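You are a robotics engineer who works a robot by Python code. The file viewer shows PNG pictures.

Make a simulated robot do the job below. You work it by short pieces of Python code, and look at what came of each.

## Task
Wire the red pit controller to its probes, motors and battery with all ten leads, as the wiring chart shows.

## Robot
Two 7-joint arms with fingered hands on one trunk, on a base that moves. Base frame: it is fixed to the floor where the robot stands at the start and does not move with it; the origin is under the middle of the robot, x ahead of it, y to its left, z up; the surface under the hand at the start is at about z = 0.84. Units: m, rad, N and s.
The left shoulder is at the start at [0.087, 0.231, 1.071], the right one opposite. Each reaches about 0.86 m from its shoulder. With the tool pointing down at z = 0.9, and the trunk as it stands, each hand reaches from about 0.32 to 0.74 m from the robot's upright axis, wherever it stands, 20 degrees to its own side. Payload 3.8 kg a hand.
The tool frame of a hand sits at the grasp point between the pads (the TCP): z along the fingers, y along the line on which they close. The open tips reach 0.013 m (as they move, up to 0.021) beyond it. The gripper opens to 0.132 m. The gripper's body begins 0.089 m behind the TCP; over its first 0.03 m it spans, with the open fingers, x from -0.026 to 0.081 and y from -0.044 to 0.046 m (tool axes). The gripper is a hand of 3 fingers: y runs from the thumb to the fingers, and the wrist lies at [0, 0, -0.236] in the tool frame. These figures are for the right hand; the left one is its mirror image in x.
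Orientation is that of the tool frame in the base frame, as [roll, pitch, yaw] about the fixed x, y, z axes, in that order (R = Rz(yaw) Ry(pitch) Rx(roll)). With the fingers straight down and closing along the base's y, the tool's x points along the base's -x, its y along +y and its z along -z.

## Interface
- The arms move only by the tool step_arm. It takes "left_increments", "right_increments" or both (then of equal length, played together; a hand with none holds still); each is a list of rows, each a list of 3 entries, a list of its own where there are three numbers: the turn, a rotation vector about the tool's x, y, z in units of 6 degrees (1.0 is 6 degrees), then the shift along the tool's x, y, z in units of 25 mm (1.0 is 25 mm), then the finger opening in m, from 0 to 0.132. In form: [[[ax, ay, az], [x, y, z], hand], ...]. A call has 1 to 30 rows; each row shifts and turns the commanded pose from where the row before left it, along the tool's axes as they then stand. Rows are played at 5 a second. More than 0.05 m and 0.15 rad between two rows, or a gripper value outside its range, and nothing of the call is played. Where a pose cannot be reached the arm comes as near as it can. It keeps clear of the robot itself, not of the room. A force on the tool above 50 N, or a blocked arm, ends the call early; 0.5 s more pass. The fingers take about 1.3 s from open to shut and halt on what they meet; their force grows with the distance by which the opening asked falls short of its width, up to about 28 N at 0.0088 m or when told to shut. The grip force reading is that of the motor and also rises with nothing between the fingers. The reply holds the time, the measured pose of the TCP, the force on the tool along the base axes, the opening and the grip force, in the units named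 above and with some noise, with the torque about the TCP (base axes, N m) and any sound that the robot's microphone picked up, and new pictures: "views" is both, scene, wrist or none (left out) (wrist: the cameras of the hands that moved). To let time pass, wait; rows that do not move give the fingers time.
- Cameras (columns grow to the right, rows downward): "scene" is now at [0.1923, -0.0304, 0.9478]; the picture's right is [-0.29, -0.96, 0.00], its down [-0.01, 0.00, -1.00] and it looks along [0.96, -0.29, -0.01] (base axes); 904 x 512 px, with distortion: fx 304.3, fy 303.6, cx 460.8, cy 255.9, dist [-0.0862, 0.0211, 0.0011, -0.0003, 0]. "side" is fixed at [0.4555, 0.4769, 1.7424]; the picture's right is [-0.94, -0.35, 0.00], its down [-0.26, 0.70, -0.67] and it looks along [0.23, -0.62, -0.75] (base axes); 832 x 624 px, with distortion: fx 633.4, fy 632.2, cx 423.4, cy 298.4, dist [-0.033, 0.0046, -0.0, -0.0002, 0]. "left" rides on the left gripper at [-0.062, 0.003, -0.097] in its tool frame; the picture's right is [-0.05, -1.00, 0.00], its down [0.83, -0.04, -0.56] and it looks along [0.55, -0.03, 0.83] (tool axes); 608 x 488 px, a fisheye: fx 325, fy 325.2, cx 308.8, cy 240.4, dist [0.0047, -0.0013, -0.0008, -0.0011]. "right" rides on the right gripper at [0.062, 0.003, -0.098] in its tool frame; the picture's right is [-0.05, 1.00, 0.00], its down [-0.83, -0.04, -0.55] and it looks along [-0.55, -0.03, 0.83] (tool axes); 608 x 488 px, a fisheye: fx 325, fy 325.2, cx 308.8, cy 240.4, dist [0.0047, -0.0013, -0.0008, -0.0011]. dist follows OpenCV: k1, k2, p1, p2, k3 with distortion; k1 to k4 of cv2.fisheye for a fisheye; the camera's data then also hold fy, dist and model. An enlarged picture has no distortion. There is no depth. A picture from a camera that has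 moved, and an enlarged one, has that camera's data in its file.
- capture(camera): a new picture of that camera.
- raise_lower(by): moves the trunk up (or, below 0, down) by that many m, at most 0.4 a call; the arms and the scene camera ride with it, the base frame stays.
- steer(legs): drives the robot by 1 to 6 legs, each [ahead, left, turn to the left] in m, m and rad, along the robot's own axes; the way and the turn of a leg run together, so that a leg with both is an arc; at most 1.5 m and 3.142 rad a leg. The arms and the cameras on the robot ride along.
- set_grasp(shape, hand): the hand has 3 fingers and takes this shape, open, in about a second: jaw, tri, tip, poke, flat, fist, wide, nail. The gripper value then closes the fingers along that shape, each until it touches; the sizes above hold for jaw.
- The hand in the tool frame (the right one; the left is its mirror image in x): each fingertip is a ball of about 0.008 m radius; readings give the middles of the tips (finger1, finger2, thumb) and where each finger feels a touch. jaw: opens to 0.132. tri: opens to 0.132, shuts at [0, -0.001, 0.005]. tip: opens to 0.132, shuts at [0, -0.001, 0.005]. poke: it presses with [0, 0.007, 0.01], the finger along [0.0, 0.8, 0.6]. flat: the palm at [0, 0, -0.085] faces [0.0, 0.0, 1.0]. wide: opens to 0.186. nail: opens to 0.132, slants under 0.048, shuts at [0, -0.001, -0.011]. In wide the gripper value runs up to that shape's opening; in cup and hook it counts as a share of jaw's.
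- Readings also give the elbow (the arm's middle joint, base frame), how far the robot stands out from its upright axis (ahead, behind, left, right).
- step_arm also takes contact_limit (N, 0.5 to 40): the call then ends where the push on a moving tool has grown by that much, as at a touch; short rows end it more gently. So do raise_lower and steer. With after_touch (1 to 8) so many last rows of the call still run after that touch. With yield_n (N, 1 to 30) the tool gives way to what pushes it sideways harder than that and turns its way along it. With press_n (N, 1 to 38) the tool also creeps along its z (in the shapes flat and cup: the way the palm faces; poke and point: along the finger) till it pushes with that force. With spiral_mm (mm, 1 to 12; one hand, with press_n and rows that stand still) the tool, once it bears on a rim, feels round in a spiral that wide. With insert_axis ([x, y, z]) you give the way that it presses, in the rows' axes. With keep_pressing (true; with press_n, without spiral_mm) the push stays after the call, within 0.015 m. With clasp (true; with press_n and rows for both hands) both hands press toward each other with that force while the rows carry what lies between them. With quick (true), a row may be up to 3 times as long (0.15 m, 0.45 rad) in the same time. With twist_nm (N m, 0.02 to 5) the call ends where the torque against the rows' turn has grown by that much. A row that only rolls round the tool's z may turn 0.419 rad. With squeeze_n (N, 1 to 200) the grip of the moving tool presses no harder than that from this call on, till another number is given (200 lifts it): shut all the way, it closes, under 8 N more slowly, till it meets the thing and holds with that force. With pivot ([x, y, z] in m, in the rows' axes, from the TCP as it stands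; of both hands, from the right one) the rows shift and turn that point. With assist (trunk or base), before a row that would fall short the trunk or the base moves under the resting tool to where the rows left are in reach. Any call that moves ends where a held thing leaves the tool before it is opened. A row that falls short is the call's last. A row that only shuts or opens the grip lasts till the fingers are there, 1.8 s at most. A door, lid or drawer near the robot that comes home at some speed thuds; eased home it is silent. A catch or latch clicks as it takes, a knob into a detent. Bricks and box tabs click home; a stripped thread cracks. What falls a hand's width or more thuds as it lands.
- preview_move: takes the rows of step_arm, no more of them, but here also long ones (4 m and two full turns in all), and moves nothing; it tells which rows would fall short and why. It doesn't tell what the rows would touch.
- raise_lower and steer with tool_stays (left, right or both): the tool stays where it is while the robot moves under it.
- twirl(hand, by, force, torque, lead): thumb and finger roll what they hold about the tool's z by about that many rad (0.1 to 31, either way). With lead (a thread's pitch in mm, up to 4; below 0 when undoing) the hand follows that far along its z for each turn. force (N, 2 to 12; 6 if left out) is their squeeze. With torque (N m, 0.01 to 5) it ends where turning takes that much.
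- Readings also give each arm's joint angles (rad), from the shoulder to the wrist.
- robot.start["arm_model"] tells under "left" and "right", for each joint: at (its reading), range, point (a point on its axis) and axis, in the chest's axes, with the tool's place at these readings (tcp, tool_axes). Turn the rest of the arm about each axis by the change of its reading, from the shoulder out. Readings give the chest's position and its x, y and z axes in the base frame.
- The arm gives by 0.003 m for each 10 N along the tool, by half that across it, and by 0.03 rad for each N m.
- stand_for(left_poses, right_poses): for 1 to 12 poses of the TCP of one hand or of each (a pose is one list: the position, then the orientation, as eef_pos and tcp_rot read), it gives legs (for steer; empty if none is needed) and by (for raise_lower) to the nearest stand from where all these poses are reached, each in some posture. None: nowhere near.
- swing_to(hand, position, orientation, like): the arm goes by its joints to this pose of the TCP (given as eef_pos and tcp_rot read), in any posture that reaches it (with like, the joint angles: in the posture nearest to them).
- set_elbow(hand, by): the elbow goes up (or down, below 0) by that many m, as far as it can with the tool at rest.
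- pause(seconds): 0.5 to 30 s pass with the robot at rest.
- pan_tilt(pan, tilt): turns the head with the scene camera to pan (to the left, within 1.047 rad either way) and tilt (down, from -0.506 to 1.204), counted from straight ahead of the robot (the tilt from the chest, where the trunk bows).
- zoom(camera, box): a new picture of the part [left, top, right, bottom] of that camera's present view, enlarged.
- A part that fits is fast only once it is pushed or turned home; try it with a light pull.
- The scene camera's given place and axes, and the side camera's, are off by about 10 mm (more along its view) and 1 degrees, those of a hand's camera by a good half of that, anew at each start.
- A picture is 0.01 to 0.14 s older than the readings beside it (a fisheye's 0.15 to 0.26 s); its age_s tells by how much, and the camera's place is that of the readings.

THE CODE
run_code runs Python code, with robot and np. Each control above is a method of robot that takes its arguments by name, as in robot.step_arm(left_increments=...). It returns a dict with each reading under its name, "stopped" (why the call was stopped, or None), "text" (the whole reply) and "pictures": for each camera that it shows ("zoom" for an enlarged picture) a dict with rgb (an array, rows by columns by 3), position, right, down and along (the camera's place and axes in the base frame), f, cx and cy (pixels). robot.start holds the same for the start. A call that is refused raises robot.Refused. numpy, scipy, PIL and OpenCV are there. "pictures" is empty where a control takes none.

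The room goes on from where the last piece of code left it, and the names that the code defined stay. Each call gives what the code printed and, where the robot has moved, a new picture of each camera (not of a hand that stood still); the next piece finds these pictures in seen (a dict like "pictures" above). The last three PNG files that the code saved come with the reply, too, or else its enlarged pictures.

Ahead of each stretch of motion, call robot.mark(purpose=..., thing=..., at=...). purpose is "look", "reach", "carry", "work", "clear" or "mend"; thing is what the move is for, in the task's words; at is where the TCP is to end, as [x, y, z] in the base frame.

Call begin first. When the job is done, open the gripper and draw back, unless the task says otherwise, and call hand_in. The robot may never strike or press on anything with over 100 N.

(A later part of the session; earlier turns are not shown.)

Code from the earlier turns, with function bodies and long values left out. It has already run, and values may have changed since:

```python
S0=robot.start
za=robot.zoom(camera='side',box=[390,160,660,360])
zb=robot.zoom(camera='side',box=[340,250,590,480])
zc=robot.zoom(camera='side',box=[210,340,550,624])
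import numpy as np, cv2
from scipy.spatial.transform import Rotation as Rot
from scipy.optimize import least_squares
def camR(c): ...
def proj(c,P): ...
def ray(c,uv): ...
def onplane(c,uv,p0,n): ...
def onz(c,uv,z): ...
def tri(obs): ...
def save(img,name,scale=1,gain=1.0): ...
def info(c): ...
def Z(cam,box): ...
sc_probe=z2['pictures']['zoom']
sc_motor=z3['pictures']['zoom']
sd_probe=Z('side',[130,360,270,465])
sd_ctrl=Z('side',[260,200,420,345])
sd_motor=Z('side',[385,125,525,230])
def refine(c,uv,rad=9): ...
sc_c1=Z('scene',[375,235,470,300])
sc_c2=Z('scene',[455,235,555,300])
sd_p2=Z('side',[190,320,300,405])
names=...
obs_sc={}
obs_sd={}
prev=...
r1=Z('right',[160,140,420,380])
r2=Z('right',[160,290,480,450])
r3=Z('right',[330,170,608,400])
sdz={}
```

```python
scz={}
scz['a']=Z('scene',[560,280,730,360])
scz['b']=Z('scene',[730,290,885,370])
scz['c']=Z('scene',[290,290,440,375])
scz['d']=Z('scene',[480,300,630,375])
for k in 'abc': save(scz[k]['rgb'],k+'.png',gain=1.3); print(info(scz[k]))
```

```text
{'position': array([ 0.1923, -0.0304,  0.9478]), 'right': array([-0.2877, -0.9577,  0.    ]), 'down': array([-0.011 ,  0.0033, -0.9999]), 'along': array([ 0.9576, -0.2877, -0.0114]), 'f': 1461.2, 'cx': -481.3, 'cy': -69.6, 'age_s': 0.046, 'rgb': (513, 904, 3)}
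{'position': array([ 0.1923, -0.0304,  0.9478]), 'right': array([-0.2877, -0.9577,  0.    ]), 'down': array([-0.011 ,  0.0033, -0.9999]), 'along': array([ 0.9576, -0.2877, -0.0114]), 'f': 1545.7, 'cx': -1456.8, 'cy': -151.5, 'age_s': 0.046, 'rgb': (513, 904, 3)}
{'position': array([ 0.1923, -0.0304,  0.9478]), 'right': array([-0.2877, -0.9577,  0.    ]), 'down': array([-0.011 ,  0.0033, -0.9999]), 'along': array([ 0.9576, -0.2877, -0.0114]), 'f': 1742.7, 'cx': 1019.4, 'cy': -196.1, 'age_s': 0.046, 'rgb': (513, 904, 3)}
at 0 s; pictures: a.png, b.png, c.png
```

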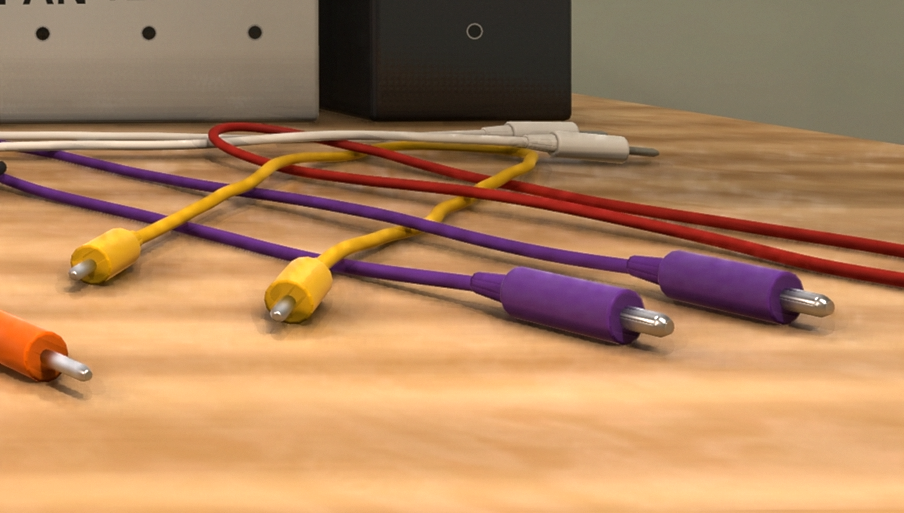

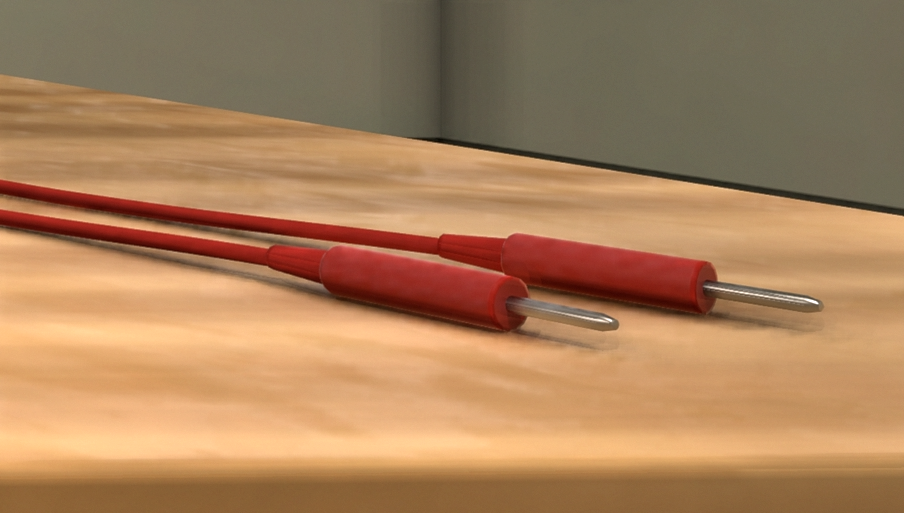

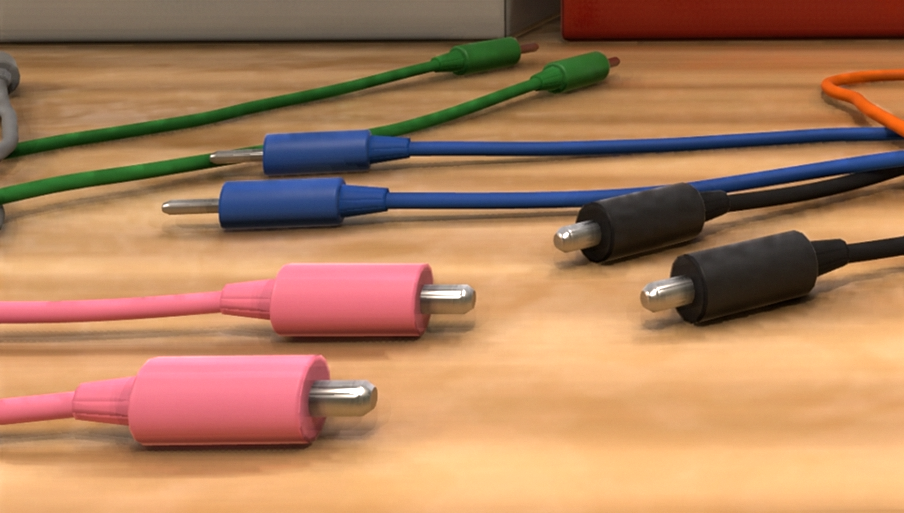

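```python
def adj(c,x,frame='base'):
    # correct a camera by 6 numbers given in its own axes (shift, rotation vector)
    c=dict(c); R=camR(c); c['position']=np.array(c['position'])+R.T@x[:3]
    R2=Rot.from_rotvec(x[3:]).as_matrix().T@R
    c['right'],c['down'],c['along']=R2; return c
OBS=[] # (camname, cam, point, uv, sigma_px)
for n in names:
    OBS.append(('scene',obs_sc[n][0],n,obs_sc[n][1],0.7)); OBS.append(('side',obs_sd[n][0],n,obs_sd[n][1],0.7))
for n,k,uv in [('R1','a',(770,136)),('R2','a',(732,240)),('P1','a',(472,307)),('P2','a',(445,421)),('Y1','a',(279,551)),('Y2','a',(113,557)),('O1','b',(735,165)),('K1','c',(679,239)),('K2','c',(517,228)),('B1','c',(238,399)),('B2','c',(62,336)),('N1','c',(771,411)),('N2','c',(620,321))]:
    OBS.append(('side',sdz[k],n,uv,2))
for n,k,uv in [('R1','b',(817,305)),('R2','b',(613,324)),('P1','a',(824,307)),('P2','a',(664,325)),('Y1','a',(277,315)),('Y2','a',(75,274)),('O1','a',(85,374)),('K1','c',(651,297)),('K2','c',(563,239)),('B1','c',(168,207)),('B2','c',(215,158)),('N1','c',(363,398)),('N2','c',(464,298))]:
    OBS.append(('scene',scz[k],n,uv,2))
for n,uv in [('R1',(92,82)),('R2',(194,87)),('P1',(317,201)),('P2',(403,195)),('Y1',(513,242)),('Y2',(537,299))]: OBS.append(('right',r1,n,uv,1.5))
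for n,uv in [('DCOUT',(41,554)),('AUGER',(172,571)),('VENT',(232,578)),('FAN',(291,585)),('DCIN',(381,597))]: OBS.append(('right',r1,n,refine(r1,uv,6) if n!='DCOUT' else uv,0.7))
for n,uv in [('C',(326,313)),('B',(354,317)),('A',(381,320)),('6',(409,324)),('5',(435,327)),('4',(462,330)),('3',(488,333)),('2',(514,336))]: OBS.append(('right',r2,n,uv,1))
pts=sorted({o[2] for o in OBS}); P0={}
for p in pts: P0[p]=tri([(o[1],o[3]) for o in OBS if o[2]==p])[0]
cams=['scene','side','right']
sig={'scene':[.007,.007,.012,.012,.012,.012],'side':[.007,.007,.012,.012,.012,.012],'right':[.004,.004,.006,.007,.007,.007]}
def res(x):
    C={c:x[6*i:6*i+6] for i,c in enumerate(cams)}; P={p:x[18+3*i:21+3*i] for i,p in enumerate(pts)}
    r=[]
    for cn,c,p,uv,s in OBS: r+=list((proj(adj(c,C[cn]),P[p])[0]-uv)/s)
    for c in cams: r+=list(C[c]/sig[c])
    zz=np.array([P[n][2] for n in names]); r+=list((zz-zz.mean())/0.0002)
    zz=np.array([P[n][2] for n in ['R1','R2','Y1','Y2','O1','B1','B2']]); r+=list((zz-zz.mean())/0.0003)
    zz=np.array([P[n][2] for n in ['P1','P2','K1','K2','N1','N2']]); r+=list((zz-zz.mean())/0.0003)
    return np.array(r)
x0=np.concatenate([np.zeros(18)]+[P0[p] for p in pts]); sol=least_squares(res,x0)
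CAL={c:sol.x[6*i:6*i+6] for i,c in enumerate(cams)}; P={p:sol.x[18+3*i:21+3*i] for i,p in enumerate(pts)}
print(CAL, np.sqrt(np.mean(sol.fun**2)), np.abs(sol.fun).max())
A=np.array([P[n] for n in names]); cen=A.mean(0); u=np.linalg.svd(A-cen)[2][0]; u[2]=0; u/=np.linalg.norm(u); u*=np.sign(u[1]); w=np.array([u[1],-u[0],0])
print('yaw',np.degrees(np.arctan2(w[1],w[0])))
for p in names+[p for p in pts if p not in names]: print(p,P[p],round(P[p]@w,4),round(P[p]@u,4))
```

```text
{'scene': array([0.0113, 0.0028, 0.0067, 0.0068, 0.0004, 0.0049]), 'side': array([-0.003 ,  0.0012, -0.0051, -0.0049,  0.0101, -0.0024]), 'right': array([ 0.0028,  0.    , -0.002 , -0.006 ,  0.0022, -0.0012])} 0.34291661798739903 1.785331587498149
yaw -16.132060574352924
PIT [0.9925 0.1744 0.8904] 0.905 0.4433
RIBS [0.9812 0.1352 0.8904] 0.905 0.4025
PORK [0.9698 0.0961 0.8904] 0.905 0.3618
BEEF [0.9586 0.0569 0.8904] 0.9051 0.321
WINGS [0.9473 0.0177 0.8904] 0.905 0.2802
WATER [ 0.9359 -0.0214  0.8904] 0.905 0.2395
1 [ 0.915  -0.094   0.8904] 0.9051 0.1639
2 [ 0.9047 -0.1293  0.8904] 0.905 0.1272
3 [ 0.8946 -0.1647  0.8904] 0.9051 0.0904
4 [ 0.8843 -0.2     0.8904] 0.905 0.0536
5 [ 0.8741 -0.2353  0.8904] 0.9051 0.0168
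6 [ 0.8639 -0.2707  0.8904] 0.9051 -0.02
A [ 0.8537 -0.3061  0.8904] 0.9051 -0.0568
B [ 0.8434 -0.3414  0.8904] 0.9051 -0.0936
C [ 0.8332 -0.3767  0.8904] 0.9051 -0.1304
DCIN [ 0.823  -0.4121  0.8904] 0.9051 -0.1672
FAN [ 0.8004 -0.4901  0.8904] 0.9051 -0.2484
VENT [ 0.7861 -0.5397  0.8904] 0.9051 -0.3001
AUGER [ 0.7717 -0.5894  0.8904] 0.905 -0.3518
DCOUT [ 0.7416 -0.6925  0.8904] 0.9048 -0.4592
B1 [0.6344 0.0291 0.8514] 0.6013 0.2043
B2 [0.6926 0.0276 0.8513] 0.6576 0.2189
K1 [ 0.5243 -0.0704  0.8524] 0.5232 0.0781
K2 [ 0.5732 -0.0564  0.8524] 0.5663 0.1051
N1 [ 0.4822 -0.023   0.8524] 0.4696 0.1119
N2 [ 0.5336 -0.0369  0.8524] 0.5229 0.1128
O1 [ 0.4502 -0.2414  0.8514] 0.4995 -0.1068
P1 [ 0.4388 -0.4403  0.8523] 0.5439 -0.301
P2 [ 0.438  -0.3871  0.8524] 0.5283 -0.2502
R1 [ 0.3575 -0.5584  0.8514] 0.4986 -0.4371
R2 [ 0.3629 -0.5028  0.8514] 0.4883 -0.3822
Y1 [ 0.4764 -0.316   0.8512] 0.5455 -0.1712
Y2 [ 0.524  -0.2958  0.8512] 0.5856 -0.1385
at 0 s; pictures: none, as the robot has not moved
```

```python
YAW=np.arctan2(w[1],w[0]); W=w.copy(); U=u.copy(); UP=np.array([0,0,1.]); ZT=0.8453
def T(wv,uv,z): return W*wv+U*uv+UP*z
def toT(p): p=np.asarray(p); return np.stack([p@W,p@U,p[...,2]],-1)
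def ortho(cs,w0=0.38,w1=1.05,u0=-0.6,u1=0.65,res=0.001,z=ZT+0.003,grid=True,gain=1.4):
    ww=np.arange(w1,w0,-res); uu=np.arange(u1,u0,-res); WW,UU=np.meshgrid(ww,uu,indexing='ij')
    Pw=WW.reshape(-1,1)*W+UU.reshape(-1,1)*U+UP*z; out=np.zeros(WW.shape+(3,),np.uint8)
    for c in cs:
        uv=proj(c,Pw).reshape(WW.shape+(2,)).astype(np.float32); h,wd=c['rgb'].shape[:2]
        im=cv2.remap(np.ascontiguousarray(c['rgb']),uv[...,0],uv[...,1],cv2.INTER_LINEAR)
        ok=(uv[...,0]>0)&(uv[...,0]<wd-1)&(uv[...,1]>0)&(uv[...,1]<h-1); out[ok]=im[ok]
    out=np.clip(out*gain,0,255).astype(np.uint8)
    if grid:
        for a in np.arange(np.ceil(w0*10)/10,w1,0.1):
            r=int((w1-a)/res); cv2.line(out,(0,r),(12,r),(255,255,255),1); cv2.putText(out,'%.1f'%a,(14,r+4),0,0.4,(255,255,255),1)
            for b in np.arange(np.ceil(u0*10)/10,u1,0.1): cv2.drawMarker(out,(int((u1-b)/res),r),(0,255,255),cv2.MARKER_CROSS,5)
        for b in np.arange(np.ceil(u0*10)/10,u1,0.1):
            cc=int((u1-b)/res); cv2.putText(out,'%.1f'%b,(cc-12,12),0,0.4,(255,255,255),1)
    return out
cs=[adj(c,CAL['side']) for c in [S0['pictures']['side'],za['pictures']['zoom'],zb['pictures']['zoom'],zc['pictures']['zoom']]]
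save(ortho(cs),'a.png')
h1=Z('side',[650,80,800,260]); save(h1['rgb'],'b.png',gain=1.6)
h2=Z('side',[660,260,800,420]); save(h2['rgb'],'c.png',gain=1.6)
```

```text
at 0 s; pictures: a.png, b.png, c.png
```

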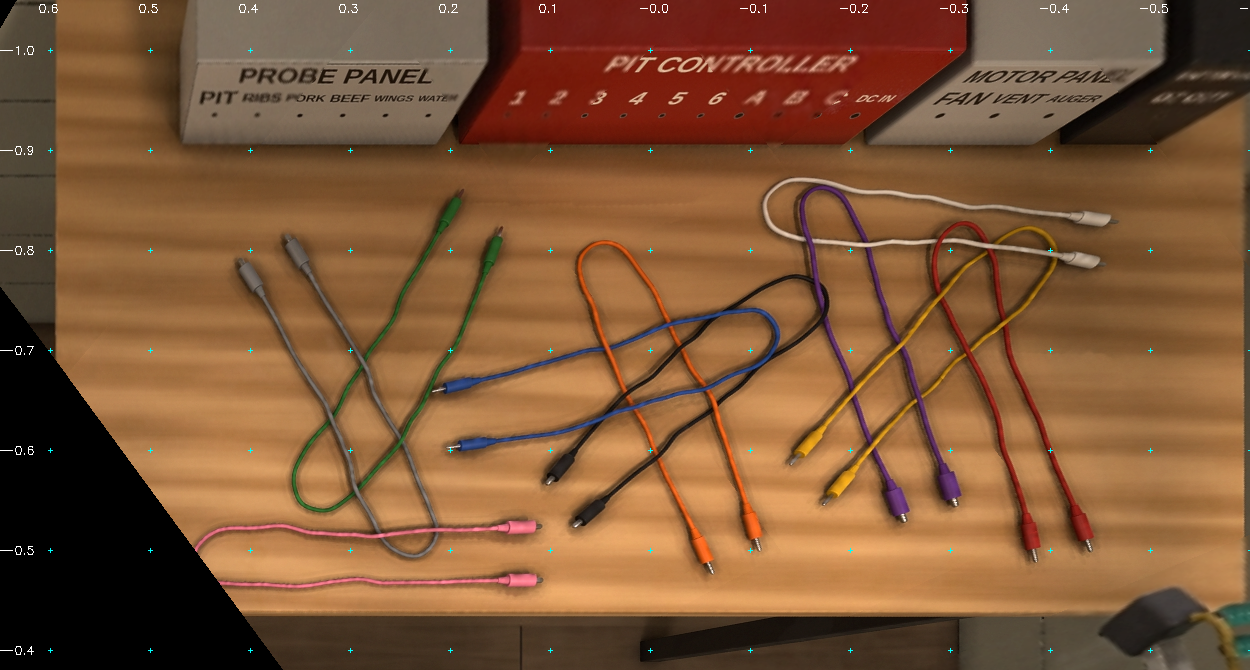

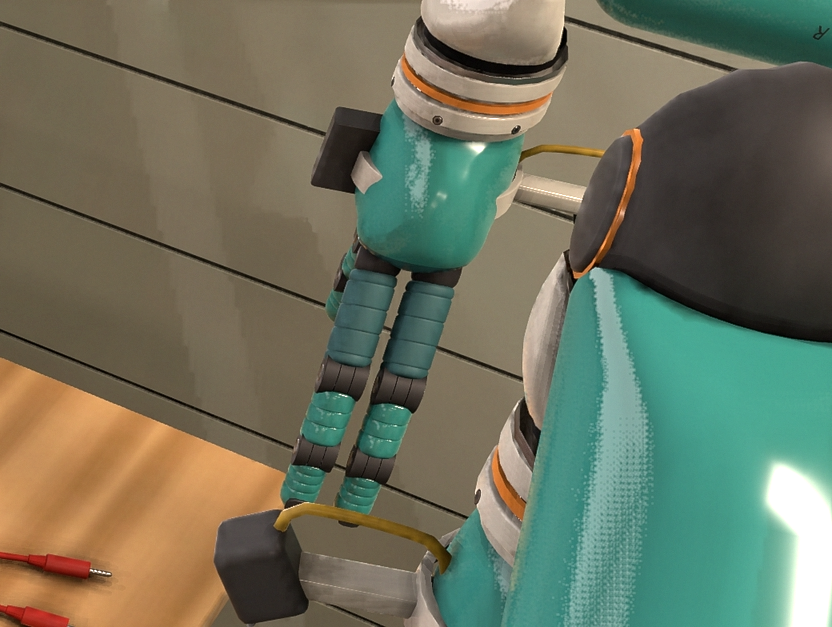

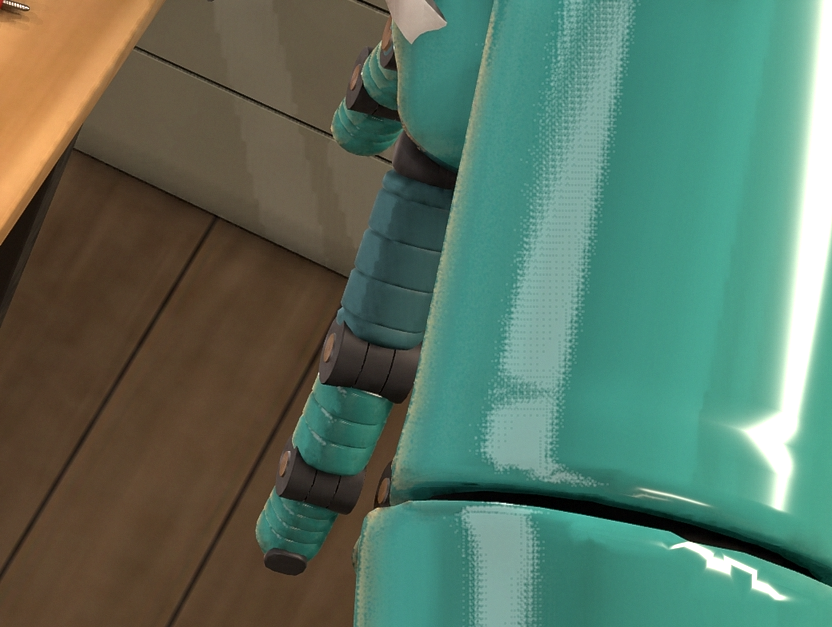

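```python
lib1=r'''
AM=robot.start['arm_model']
def rodr(a,t):
    K=np.array([[0,-a[2],a[1]],[a[2],0,-a[0]],[-a[1],a[0],0]]); return np.eye(3)+np.sin(t)*K+(1-np.cos(t))*K@K
_AM={h:dict(at=np.array(AM[h]['at']),pt=np.array(AM[h]['point']),ax=np.array(AM[h]['axis'])/np.linalg.norm(AM[h]['axis'],axis=1,keepdims=True),tcp=np.array(AM[h]['tcp']),Rt=np.array(AM[h]['tool_axes']).T,rg=np.array(AM[h]['range'])) for h in AM}
def fk(h,q,chest=None):
    m=_AM[h]; R=np.eye(3); t=np.zeros(3); pts=[]; axs=[]
    if chest is not None: t,R=np.array(chest[0],float),np.array(chest[1],float)
    for i in range(7):
        pts.append(R@m['pt'][i]+t); axs.append(R@m['ax'][i])
        Ri=rodr(m['ax'][i],q[i]-m['at'][i]); t=t+R@(m['pt'][i]-Ri@m['pt'][i]); R=R@Ri
    return R@m['tcp']+t, R@m['Rt'], np.array(pts), np.array(axs)
def chest_of(r): return (np.array(r['chest position']),np.array(r['chest axes']).T)
def rot_of(r,h): return Rot.from_euler('xyz',r[h+'_tcp_rot']).as_matrix()
def pos_of(r,h): return np.array(r[h+'_eef_pos'])
def toolR(h,head,tilt):
    # head: pin heading from the panel normal (deg, to the left); tilt: fingers lean toward the pin's way (deg)
    a=np.radians(head); t=np.radians(tilt); F=np.cos(a)*W+np.sin(a)*U
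    z=np.sin(t)*F-np.cos(t)*UP; fw=np.cos(t)*F+np.sin(t)*UP
    x=-fw if h=='right' else fw
    return np.array([x,np.cross(z,x),z]).T
def ik(h,p,R,q0,chest,n=60,qn=None,wn=0.3):
    m=_AM[h]; q=np.array(q0,float); lo,hi=m['rg'][:,0]+0.02,m['rg'][:,1]-0.02; mid=(lo+hi)/2
    for it in range(n):
        pp,RR,pts,axs=fk(h,q,chest); e=np.concatenate([p-pp,0.3*Rot.from_matrix(R@RR.T).as_rotvec()])
        J=np.vstack([np.cross(axs,pp-pts).T,0.3*axs.T]); Ji=J.T@np.linalg.inv(J@J.T+1e-4*np.eye(6))
        s=(q-mid)/((hi-lo)/2); g=-s**5*0.6 if qn is None else (qn-q)
        dq=Ji@e+(np.eye(7)-Ji@J)@g*(wn if it<n-8 else 0); dq*=min(1,0.4/(np.abs(dq).max()+1e-9)); q=np.clip(q+dq,lo,hi)
    pp,RR,pts,_=fk(h,q,chest); e=np.concatenate([p-pp,0.3*Rot.from_matrix(R@RR.T).as_rotvec()])
    return q,np.linalg.norm(e),np.minimum(q-m['rg'][:,0],m['rg'][:,1]-q).min(),pts[3]
def eul(R): return list(Rot.from_matrix(R).as_euler('xyz'))
'''
open('lib1.py','w').write(lib1); exec(lib1)
for h in ('left','right'):
    p,R,pts,_=fk(h,S0[h+'_joint angles'],chest_of(S0)); print(h,p,pos_of(S0,h),Rot.from_matrix(R@rot_of(S0,h).T).as_rotvec()); print(pts)
def pose6(h,wv,uv,z,head,tilt): return list(map(float,list(T(wv,uv,z))+eul(toolR(h,head,tilt))))
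TI=25
r=robot.stand_for(left_poses=[pose6('left',0.84,0.2,0.858,-22,TI),pose6('left',0.89,0.321,0.894,0,TI)],right_poses=[pose6('right',0.80,0.156,0.858,-22,TI),pose6('right',0.89,-0.02,0.894,0,TI)]); print(r['text'])
r=robot.stand_for(left_poses=[pose6('left',0.89,0.44,0.894,0,TI),pose6('left',0.89,0.0,0.894,0,TI)],right_poses=[pose6('right',0.89,-0.46,0.894,0,TI),pose6('right',0.89,-0.02,0.894,0,TI)]); print(r['text'])
r=robot.stand_for(right_poses=[pose6('right',0.89,-0.13,0.894,0,TI),pose6('right',0.55,-0.245,0.858,195,TI)]); print(r['text'])
r=robot.stand_for(right_poses=[pose6('right',1.1,-0.13,0.894,0,TI)]); print(r['text'])
r=robot.stand_for(right_poses=[pose6('right',1.0,-0.13,0.894,0,TI)]); print(r['text'])
```

```text
left [0.3039 0.0041 1.2329] [0.3047 0.0048 1.2346] [ 0.0036 -0.0009  0.0013]
[[0.0639 0.1731 1.0393]
 [0.0863 0.2302 1.0708]
 [0.1476 0.2485 1.1434]
 [0.2875 0.2636 1.3223]
 [0.3057 0.1868 1.3834]
 [0.304  0.0036 1.4693]
 [0.3039 0.0036 1.4142]]
right [ 0.2994 -0.415   1.1123] [ 0.2991 -0.4144  1.1125] [ 0.0015 -0.0012 -0.0018]
[[ 0.0639 -0.1747  1.0393]
 [ 0.0869 -0.2397  1.0411]
 [ 0.0568 -0.3049  1.106 ]
 [ 0.0136 -0.4569  1.2698]
 [ 0.1047 -0.4564  1.3105]
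 [ 0.2991 -0.4152  1.3487]
 [ 0.2992 -0.4152  1.2936]]
legs: [[0.3, 0.0, 0.0]]
by: 0.0
legs: [[0.375, -0.075, 0.0], [0.0, 0.0, -0.262]]
by: 0.1
legs: [[0.15, -0.075, 0.0]]
by: 0.0
legs: [[0.375, 0.0, 0.0], [0.0, 0.0, 0.262]]
by: 0.1
legs: [[0.3, 0.0, 0.0]]
by: 0.0
at 0 s; pictures: scene, side
```

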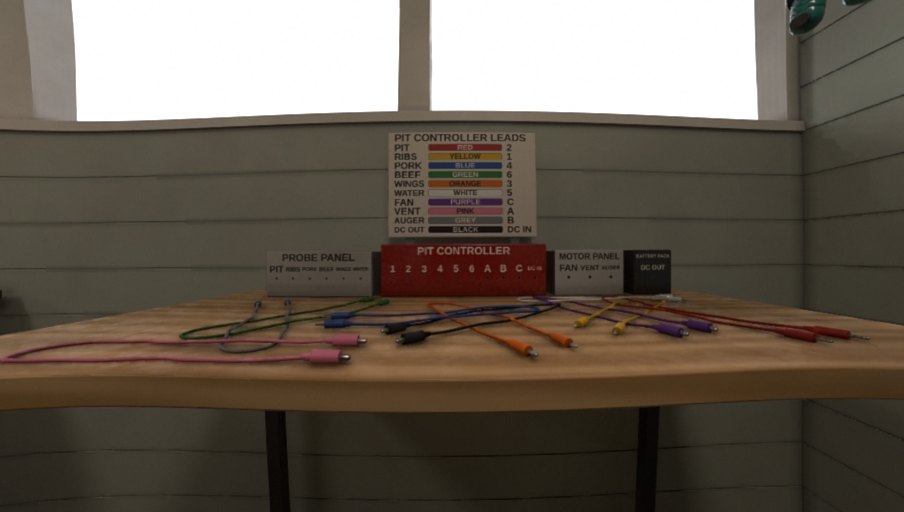

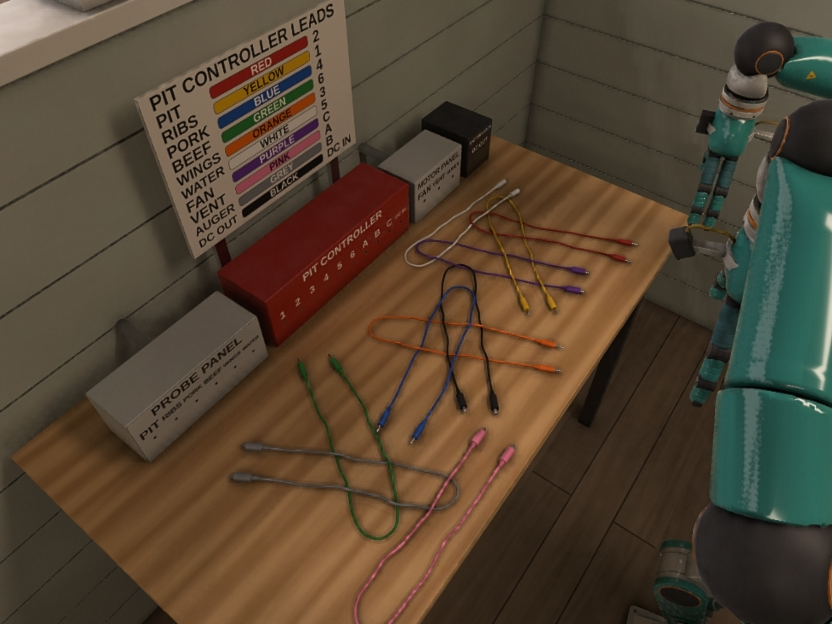

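```python
CH0=chest_of(S0)
def chest_at(wv,uv,dz=0,turn=0):
    Rz=Rot.from_euler('z',YAW+turn).as_matrix()
    return (T(wv,uv,0)+Rz@np.array([0.045,0,1.049+dz]), Rz@CH0[1])
rng=np.random.default_rng(0)
def best_ik(h,p,R,ch,seeds,nr=0):
    best=None; rg=_AM[h]['rg']
    for q0 in list(seeds)+[rng.uniform(rg[:,0],rg[:,1]) for _ in range(nr)]:
        q,e,mg,el=ik(h,p,R,q0,ch,n=40)
        if e<0.001 and (best is None or mg>best[1]): best=(q,mg,el)
    return best
qr0=np.array(S0['right_joint angles']); ql0=np.array(S0['left_joint angles'])
import time; t0=time.time()
ch=chest_at(0,0)
for tilt in (20,30):
  print('tilt',tilt)
  for d in (0.55,0.6,0.65,0.7,0.74):
    s=''
    for uu in (0.15,0.1,0.05,0,-0.1,-0.2,-0.3,-0.4,-0.5,-0.55,-0.6):
        b=best_ik('right',T(d,uu,0.894),toolR('right',0,tilt),ch,[qr0,[1.5,1.2,-0.8,1.0,-0.5,1.2,1.5]])
        s+=' %5.2f:%s'%(uu,'  - ' if b is None else '%.2f'%b[1])
    print(d,s)
print(time.time()-t0)
l1=Z('left',[150,80,470,420]); save(l1['rgb'],'a.png',gain=1.3)
```

```text
tilt 20
0.55   0.15:  -   0.10:  -   0.05:  -   0.00:  -  -0.10:0.07 -0.20:0.27 -0.30:0.52 -0.40:0.65 -0.50:0.74 -0.55:0.75 -0.60:0.76
0.6   0.15:0.18  0.10:0.12  0.05:0.11  0.00:0.12 -0.10:0.21 -0.20:0.39 -0.30:0.63 -0.40:0.74 -0.50:0.77 -0.55:0.77 -0.60:0.74
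0.65   0.15:0.47  0.10:0.34  0.05:0.29  0.00:0.29 -0.10:0.36 -0.20:0.52 -0.30:0.70 -0.40:0.73 -0.50:0.74 -0.55:0.73 -0.60:0.64
0.7   0.15:  -   0.10:  -   0.05:0.54  0.00:0.50 -0.10:0.54 -0.20:0.67 -0.30:0.72 -0.40:0.74 -0.50:0.72 -0.55:0.42 -0.60:  - 
0.74   0.15:  -   0.10:  -   0.05:  -   0.00:0.45 -0.10:0.70 -0.20:0.72 -0.30:0.73 -0.40:0.73 -0.50:  -  -0.55:  -  -0.60:  - 
tilt 30
0.55   0.15:  -   0.10:  -   0.05:  -   0.00:  -  -0.10:  -  -0.20:0.16 -0.30:0.37 -0.40:0.54 -0.50:0.60 -0.55:0.59 -0.60:0.61
0.6   0.15:0.03  0.10:0.02  0.05:0.02  0.00:0.03 -0.10:0.11 -0.20:0.27 -0.30:0.50 -0.40:0.69 -0.50:0.86 -0.55:0.82 -0.60:0.83
0.65   0.15:0.19  0.10:0.14  0.05:0.13  0.00:0.15 -0.10:0.23 -0.20:0.38 -0.30:0.60 -0.40:0.89 -0.50:0.93 -0.55:0.94 -0.60:0.93
0.7   0.15:0.17  0.10:0.35  0.05:0.30  0.00:0.29 -0.10:0.36 -0.20:0.51 -0.30:0.72 -0.40:0.92 -0.50:0.94 -0.55:0.86 -0.60:0.51
0.74   0.15:  -   0.10:  -   0.05:0.50  0.00:0.46 -0.10:0.50 -0.20:0.63 -0.30:0.83 -0.40:0.92 -0.50:0.76 -0.55:0.40 -0.60:  - 
4.8346521854400635
at 0 s; pictures: a.png
```

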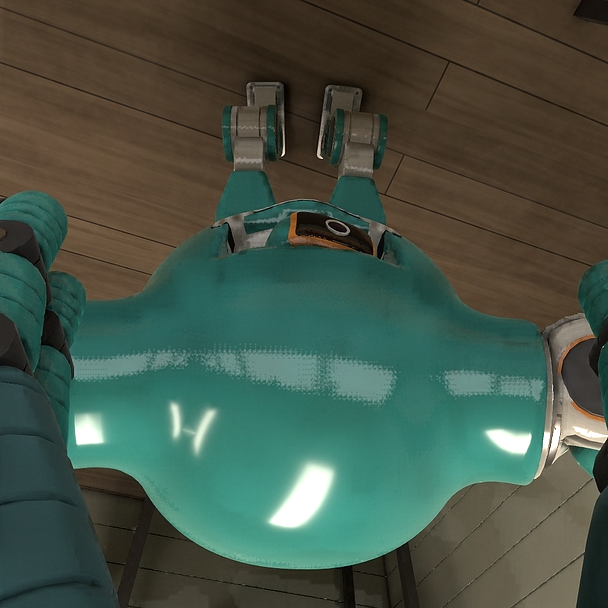

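```python
def seed_r(head): 
    j7=np.radians(95-head); return [[1.2,2.0,-0.5,1.7,-0.6,1.6,j7],[1.5,1.2,-0.8,1.0,-0.5,1.2,j7]]
for dz in (0,0.1):
 ch=chest_at(0,0,dz)
 for head in (-22,33,100,137,195):
  print('dz',dz,'head',head)
  for d in (0.33,0.4,0.48,0.56,0.64):
    s=''
    for uu in (0.1,0,-0.1,-0.2,-0.3,-0.4,-0.5):
        b=best_ik('right',T(d,uu,0.858),toolR('right',head,22),ch,seed_r(head))
        s+=' %5.2f:%s'%(uu,'  - ' if b is None else '%.2f'%b[1])
    print(d,s)
```

```text
dz 0 head -22
0.33   0.10:  -   0.00:  -  -0.10:  -  -0.20:  -  -0.30:  -  -0.40:  -  -0.50:  - 
0.4   0.10:  -   0.00:  -  -0.10:  -  -0.20:  -  -0.30:  -  -0.40:0.07 -0.50:0.23
0.48   0.10:  -   0.00:  -  -0.10:  -  -0.20:  -  -0.30:  -  -0.40:0.24 -0.50:0.51
0.56   0.10:  -   0.00:  -  -0.10:  -  -0.20:  -  -0.30:0.10 -0.40:0.35 -0.50:0.64
0.64   0.10:  -   0.00:  -  -0.10:  -  -0.20:0.08 -0.30:0.26 -0.40:0.50 -0.50:0.76
dz 0 head 33
0.33   0.10:  -   0.00:  -  -0.10:  -  -0.20:  -  -0.30:  -  -0.40:0.05 -0.50:0.06
0.4   0.10:0.06  0.00:0.11 -0.10:  -  -0.20:0.07 -0.30:0.08 -0.40:0.26 -0.50:0.24
0.48   0.10:0.30  0.00:0.36 -0.10:0.29 -0.20:0.25 -0.30:0.34 -0.40:0.52 -0.50:0.50
0.56   0.10:0.55  0.00:0.61 -0.10:0.59 -0.20:0.56 -0.30:0.63 -0.40:0.81 -0.50:0.81
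0.64   0.10:0.78  0.00:0.84 -0.10:0.85 -0.20:0.86 -0.30:0.86 -0.40:0.84 -0.50:0.76
dz 0 head 100
0.33   0.10:0.39  0.00:0.16 -0.10:0.05 -0.20:0.08 -0.30:0.20 -0.40:0.31 -0.50:0.31
0.4   0.10:0.61  0.00:0.40 -0.10:0.29 -0.20:0.31 -0.30:0.44 -0.40:0.56 -0.50:0.55
0.48   0.10:0.84  0.00:0.70 -0.10:0.61 -0.20:0.61 -0.30:0.66 -0.40:0.57 -0.50:0.44
0.56   0.10:0.77  0.00:0.75 -0.10:0.71 -0.20:0.66 -0.30:0.58 -0.40:0.47 -0.50:0.32
0.64   0.10:0.47  0.00:0.64 -0.10:0.62 -0.20:0.56 -0.30:0.47 -0.40:0.30 -0.50:  - 
dz 0 head 137
0.33   0.10:0.61  0.00:0.37 -0.10:0.23 -0.20:0.21 -0.30:0.32 -0.40:0.50 -0.50:0.46
0.4   0.10:0.72  0.00:0.62 -0.10:0.50 -0.20:0.47 -0.30:0.49 -0.40:0.42 -0.50:0.33
0.48   0.10:0.63  0.00:0.62 -0.10:0.58 -0.20:0.52 -0.30:0.43 -0.40:0.34 -0.50:0.25
0.56   0.10:0.48  0.00:0.51 -0.10:0.49 -0.20:0.44 -0.30:0.36 -0.40:0.27 -0.50:  - 
0.64   0.10:  -   0.00:  -  -0.10:0.28 -0.20:0.25 -0.30:  -  -0.40:  -  -0.50:  - 
dz 0 head 195
0.33   0.10:0.51  0.00:0.52 -0.10:0.41 -0.20:0.29 -0.30:0.28 -0.40:0.27 -0.50:0.41
0.4   0.10:0.43  0.00:0.45 -0.10:0.43 -0.20:0.38 -0.30:0.30 -0.40:0.24 -0.50:0.21
0.48   0.10:0.29  0.00:0.36 -0.10:0.37 -0.20:0.33 -0.30:0.29 -0.40:0.24 -0.50:0.21
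0.56   0.10:  -   0.00:0.18 -0.10:0.26 -0.20:0.27 -0.30:0.24 -0.40:0.21 -0.50:0.17
0.64   0.10:  -   0.00:  -  -0.10:  -  -0.20:  -  -0.30:  -  -0.40:  -  -0.50:  - 
dz 0.1 head -22
0.33   0.10:  -   0.00:  -  -0.10:  -  -0.20:  -  -0.30:  -  -0.40:  -  -0.50:0.14
0.4   0.10:  -   0.00:  -  -0.10:  -  -0.20:  -  -0.30:  -  -0.40:  -  -0.50:0.25
0.48   0.10:  -   0.00:  -  -0.10:  -  -0.20:  -  -0.30:0.09 -0.40:0.25 -0.50:0.40
0.56   0.10:  -   0.00:  -  -0.10:  -  -0.20:0.02 -0.30:0.15 -0.40:0.33 -0.50:0.58
0.64   0.10:  -   0.00:  -  -0.10:0.03 -0.20:0.12 -0.30:0.27 -0.40:0.47 -0.50:0.74
dz 0.1 head 33
0.33   0.10:0.04  0.00:0.04 -0.10:  -  -0.20:  -  -0.30:  -  -0.40:0.12 -0.50:0.26
0.4   0.10:0.18  0.00:0.22 -0.10:0.05 -0.20:  -  -0.30:0.13 -0.40:0.30 -0.50:0.41
0.48   0.10:0.35  0.00:0.43 -0.10:0.32 -0.20:0.28 -0.30:0.36 -0.40:0.54 -0.50:0.64
0.56   0.10:0.55  0.00:0.62 -0.10:0.62 -0.20:0.59 -0.30:0.66 -0.40:0.83 -0.50:0.93
0.64   0.10:0.80  0.00:0.83 -0.10:0.94 -0.20:0.94 -0.30:1.01 -0.40:1.03 -0.50:0.94
dz 0.1 head 100
0.33   0.10:0.42  0.00:0.20 -0.10:0.08 -0.20:0.10 -0.30:0.23 -0.40:0.44 -0.50:0.47
0.4   0.10:0.64  0.00:0.43 -0.10:0.32 -0.20:0.33 -0.30:0.45 -0.40:0.66 -0.50:0.68
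0.48   0.10:0.94  0.00:0.73 -0.10:0.64 -0.20:0.64 -0.30:0.74 -0.40:0.76 -0.50:0.63
0.56   0.10:0.90  0.00:0.89 -0.10:0.86 -0.20:0.81 -0.30:0.74 -0.40:0.64 -0.50:0.47
0.64   0.10:0.35  0.00:0.77 -0.10:0.75 -0.20:0.70 -0.30:0.61 -0.40:0.26 -0.50:  - 
dz 0.1 head 137
0.33   0.10:0.64  0.00:0.40 -0.10:0.27 -0.20:0.24 -0.30:0.34 -0.40:0.54 -0.50:0.60
0.4   0.10:0.84  0.00:0.65 -0.10:0.53 -0.20:0.50 -0.30:0.59 -0.40:0.63 -0.50:0.55
0.48   0.10:0.75  0.00:0.75 -0.10:0.71 -0.20:0.66 -0.30:0.60 -0.40:0.53 -0.50:0.43
0.56   0.10:0.59  0.00:0.63 -0.10:0.62 -0.20:0.57 -0.30:0.51 -0.40:0.42 -0.50:  - 
0.64   0.10:  -   0.00:  -  -0.10:0.26 -0.20:0.37 -0.30:  -  -0.40:  -  -0.50:  - 
dz 0.1 head 195
0.33   0.10:0.61  0.00:0.62 -0.10:0.44 -0.20:0.32 -0.30:0.32 -0.40:0.42 -0.50:0.54
0.4   0.10:0.53  0.00:0.56 -0.10:0.55 -0.20:0.51 -0.30:0.47 -0.40:0.44 -0.50:0.44
0.48   0.10:0.39  0.00:0.47 -0.10:0.48 -0.20:0.46 -0.30:0.44 -0.40:0.41 -0.50:0.40
0.56   0.10:  -   0.00:0.29 -0.10:0.38 -0.20:0.39 -0.30:0.38 -0.40:0.35 -0.50:0.32
0.64   0.10:  -   0.00:  -  -0.10:  -  -0.20:  -  -0.30:  -  -0.40:  -  -0.50:  -
at 0 s; pictures: none, as the robot has not moved
```

```python
robot.mark(purpose='reach',thing='green lead',at=[float(x) for x in T(0.80,0.2,0.93)])
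r=robot.raise_lower(by=0.1); print(r['text'])
LAST=r
```

```text
time_s: 1.8
left_eef_pos: [0.3071, 0.0047, 1.3316]
left_tcp_rot: [3.14, -0.005, -3.14]
left_wrist_force: [-0.1, 0.1, -0.5]
left_torque: [0.0, 0.01, 0.02]
left_width: 0.1323
left_gripper_force: 0.1
left_shape: jaw
left_fingertips: [[-0.0123, 0.0741, 0.005], [0.0124, 0.074, 0.0055], [-0.0001, -0.0749, 0.0045]]
left_joint angles: [2.611, 0.745, -1.182, 1.37, -0.766, 2.012, -0.089]
left_elbow: [0.2625, 0.2613, 1.4251]
right_eef_pos: [0.3015, -0.4146, 1.2107]
right_tcp_rot: [3.139, -0.008, 3.141]
right_wrist_force: [0.3, 0.1, 0.2]
right_torque: [-0.01, 0.0, 0.0]
right_width: 0.1319
right_gripper_force: 0.1
right_shape: jaw
right_fingertips: [[0.0119, 0.0733, 0.0048], [-0.0124, 0.0737, 0.0054], [-0.0001, -0.0746, 0.0045]]
right_joint angles: [0.691, 2.532, -0.241, 1.806, -0.635, 1.642, 1.716]
right_elbow: [0.0072, -0.4379, 1.4029]
trunk travel left (down, up): [-0.45, 0.032]
robot x, y, heading: [0.0014, -0.0014, -0.004]
stands out: [0.394, 0.28, 0.332, 0.51]
chest position: [0.0107, 0.0009, 1.1546]
chest axes: [[0.9646, 0.0001, -0.2636], [0.0, 1.0, 0.0002], [0.2636, -0.0002, 0.9646]]
head pan, tilt: [-0.291, 0.012]
at 2 s; pictures: scene, right, left, side
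```

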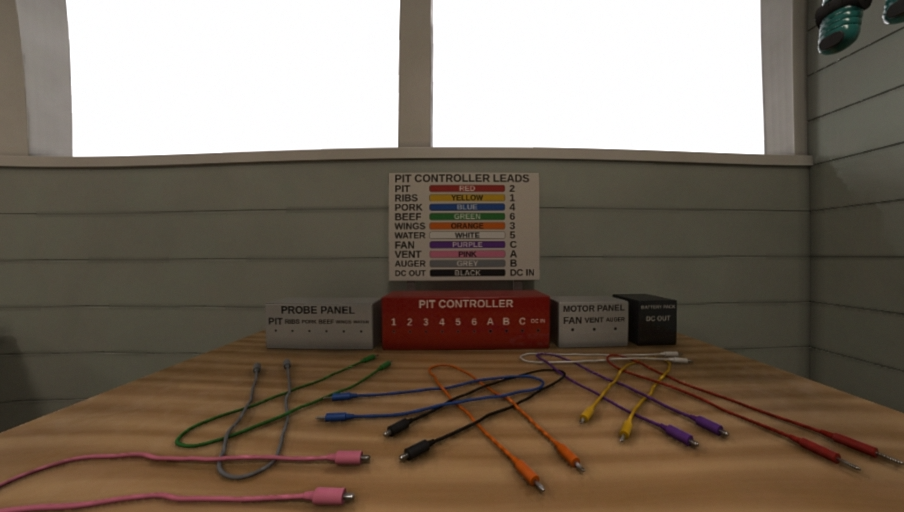

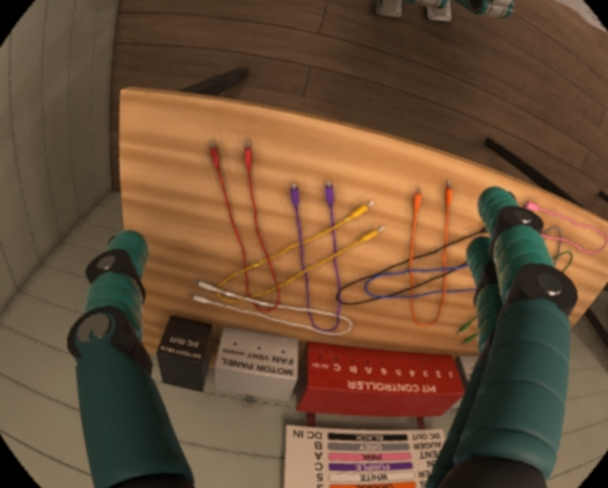

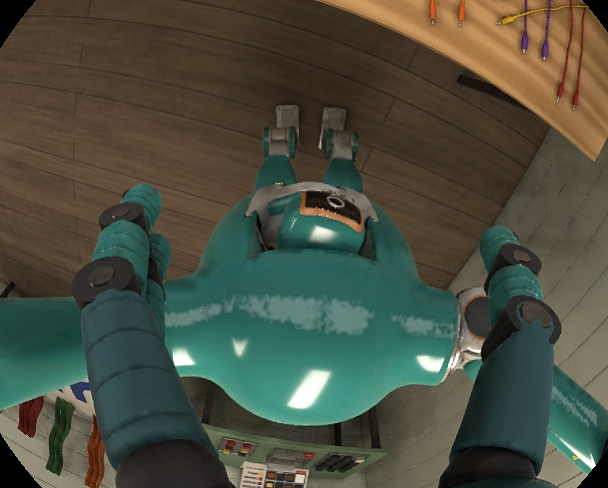

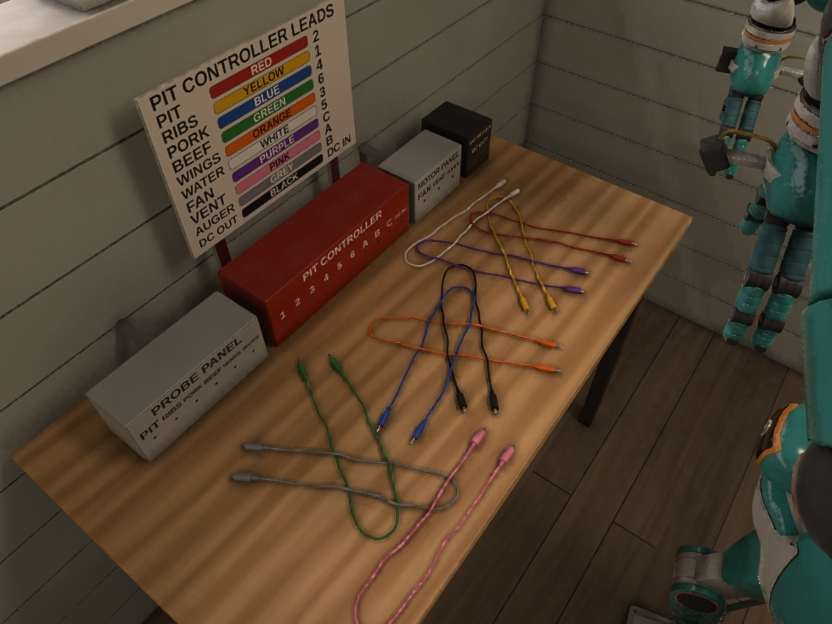

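```python
for i in range(4):
    c=robot.capture(camera='right'); p=c['pictures']['right']; print(p['position'],p['right'],p['along'], list(c.keys()) if i==0 else '')
for i in range(3):
    c=robot.capture(camera='scene'); p=c['pictures']['scene']; print(p['position'],p['right'],p['along'])
print(c['text'])
CH1=chest_of(LAST)
def chest_at(wv,uv,turn=0):
    Rz=Rot.from_euler('z',YAW+turn).as_matrix()
    return (T(wv,uv,0)+Rz@np.array([0.0093,0,1.1546]), Rz@CH1[1])
ch=chest_at(0,0)
for tilt in (22,):
  for d in (0.55,0.6,0.64,0.68,0.72):
    s=''
    for uu in (0.15,0.1,0.05,0,-0.1,-0.2,-0.3,-0.4,-0.5,-0.55,-0.6):
        b=best_ik('right',T(d,uu,0.894),toolR('right',0,tilt),ch,[qr0,[1.5,1.2,-0.8,1.0,-0.5,1.2,1.5]])
        s+=' %5.2f:%s'%(uu,'  - ' if b is None else '%.2f'%b[1])
    print(d,s)
for head in (-98,100,137,195,262):
  print('head',head)
  for d in (0.25,0.3,0.36,0.44,0.52,0.6):
    s=''
    for uu in (0.1,0,-0.1,-0.2,-0.3,-0.4,-0.5):
        b=best_ik('right',T(d,uu,0.858),toolR('right',head,22),ch,seed_r(head))
        s+=' %5.2f:%s'%(uu,'  - ' if b is None else '%.2f'%b[1])
    print(d,s)
```

```text
[ 0.2396 -0.4124  1.309 ] [0.0512 0.9987 0.0002] [ 0.5484 -0.0279 -0.8357] ['stopped', 'text', 'taken', 'pictures']
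[ 0.2396 -0.4124  1.309 ] [0.0512 0.9987 0.0002] [ 0.5484 -0.0279 -0.8357] 
[ 0.2396 -0.4124  1.309 ] [0.0512 0.9987 0.0002] [ 0.5484 -0.0279 -0.8357] 
[ 0.2396 -0.4124  1.309 ] [0.0512 0.9987 0.0002] [ 0.5484 -0.0279 -0.8357] 
[ 0.2083 -0.0305  1.0704] [-0.2877 -0.9577  0.0002] [ 0.9576 -0.2877 -0.0126]
[ 0.2083 -0.0305  1.0704] [-0.2877 -0.9577  0.0002] [ 0.9576 -0.2877 -0.0126]
[ 0.2083 -0.0305  1.0704] [-0.2877 -0.9577  0.0002] [ 0.9576 -0.2877 -0.0126]
taken
0.55   0.15:0.03  0.10:0.02  0.05:0.03  0.00:0.06 -0.10:0.13 -0.20:0.28 -0.30:0.58 -0.40:0.77 -0.50:0.99 -0.55:0.98 -0.60:1.00
0.6   0.15:0.26  0.10:0.17  0.05:0.14  0.00:0.15 -0.10:0.24 -0.20:0.38 -0.30:0.68 -0.40:0.89 -0.50:1.04 -0.55:1.02 -0.60:0.84
0.64   0.15:  -   0.10:0.38  0.05:0.30  0.00:0.29 -0.10:0.35 -0.20:0.49 -0.30:0.71 -0.40:1.00 -0.50:1.01 -0.55:0.80 -0.60:0.39
0.68   0.15:  -   0.10:  -   0.05:0.55  0.00:0.48 -0.10:0.50 -0.20:0.63 -0.30:0.84 -0.40:1.00 -0.50:0.69 -0.55:  -  -0.60:  - 
0.72   0.15:  -   0.10:  -   0.05:  -   0.00:  -  -0.10:0.71 -0.20:0.81 -0.30:0.87 -0.40:0.67 -0.50:  -  -0.55:  -  -0.60:  - 
head -98
0.25   0.10:  -   0.00:  -  -0.10:  -  -0.20:  -  -0.30:  -  -0.40:  -  -0.50:  - 
0.3   0.10:  -   0.00:  -  -0.10:  -  -0.20:  -  -0.30:  -  -0.40:  -  -0.50:  - 
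0.36   0.10:  -   0.00:  -  -0.10:  -  -0.20:  -  -0.30:  -  -0.40:  -  -0.50:  - 
0.44   0.10:  -   0.00:  -  -0.10:  -  -0.20:  -  -0.30:  -  -0.40:  -  -0.50:  - 
0.52   0.10:  -   0.00:  -  -0.10:  -  -0.20:  -  -0.30:  -  -0.40:  -  -0.50:  - 
0.6   0.10:  -   0.00:  -  -0.10:  -  -0.20:  -  -0.30:  -  -0.40:  -  -0.50:  - 
head 100
0.25   0.10:0.33  0.00:0.09 -0.10:  -  -0.20:  -  -0.30:0.11 -0.40:0.34 -0.50:0.47
0.3   0.10:0.46  0.00:0.24 -0.10:0.12 -0.20:0.13 -0.30:0.26 -0.40:0.47 -0.50:0.59
0.36   0.10:0.64  0.00:0.43 -0.10:0.33 -0.20:0.33 -0.30:0.45 -0.40:0.66 -0.50:0.78
0.44   0.10:0.94  0.00:0.74 -0.10:0.64 -0.20:0.64 -0.30:0.75 -0.40:0.79 -0.50:0.65
0.52   0.10:0.84  0.00:0.95 -0.10:0.91 -0.20:0.85 -0.30:0.77 -0.40:0.66 -0.50:0.49
0.6   0.10:0.33  0.00:0.81 -0.10:0.79 -0.20:0.73 -0.30:0.63 -0.40:0.30 -0.50:  - 
head 137
0.25   0.10:0.53  0.00:0.28 -0.10:0.13 -0.20:0.11 -0.30:0.21 -0.40:0.41 -0.50:0.58
0.3   0.10:0.68  0.00:0.44 -0.10:0.31 -0.20:0.28 -0.30:0.37 -0.40:0.56 -0.50:0.69
0.36   0.10:0.89  0.00:0.66 -0.10:0.53 -0.20:0.50 -0.30:0.58 -0.40:0.65 -0.50:0.57
0.44   0.10:0.80  0.00:0.79 -0.10:0.76 -0.20:0.70 -0.30:0.63 -0.40:0.55 -0.50:0.46
0.52   0.10:0.60  0.00:0.67 -0.10:0.65 -0.20:0.60 -0.30:0.54 -0.40:0.44 -0.50:  - 
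0.6   0.10:  -   0.00:  -  -0.10:0.27 -0.20:0.39 -0.30:  -  -0.40:  -  -0.50:  - 
head 195
0.25   0.10:0.65  0.00:0.54 -0.10:0.31 -0.20:0.19 -0.30:0.18 -0.40:0.30 -0.50:0.51
0.3   0.10:0.65  0.00:0.67 -0.10:0.48 -0.20:0.36 -0.30:0.36 -0.40:0.45 -0.50:0.54
0.36   0.10:0.58  0.00:0.61 -0.10:0.60 -0.20:0.56 -0.30:0.51 -0.40:0.48 -0.50:0.47
0.44   0.10:0.42  0.00:0.51 -0.10:0.53 -0.20:0.51 -0.30:0.48 -0.40:0.45 -0.50:0.43
0.52   0.10:  -   0.00:0.31 -0.10:0.41 -0.20:0.42 -0.30:0.41 -0.40:0.39 -0.50:0.34
0.6   0.10:  -   0.00:  -  -0.10:  -  -0.20:  -  -0.30:  -  -0.40:  -  -0.50:  - 
head 262
0.25   0.10:0.41  0.00:0.55 -0.10:0.25 -0.20:0.03 -0.30:  -  -0.40:  -  -0.50:0.15
0.3   0.10:0.44  0.00:0.57 -0.10:0.38 -0.20:0.18 -0.30:0.09 -0.40:0.13 -0.50:0.30
0.36   0.10:0.44  0.00:0.54 -0.10:0.54 -0.20:0.38 -0.30:0.30 -0.40:0.33 -0.50:0.48
0.44   0.10:0.37  0.00:0.49 -0.10:0.52 -0.20:0.51 -0.30:0.50 -0.40:0.53 -0.50:0.60
0.52   0.10:  -   0.00:0.42 -0.10:0.48 -0.20:0.51 -0.30:0.52 -0.40:0.56 -0.50:0.46
0.6   0.10:  -   0.00:  -  -0.10:0.42 -0.20:0.48 -0.30:0.52 -0.40:0.46 -0.50:0.20
at 2 s; pictures: none, as the robot has not moved
```

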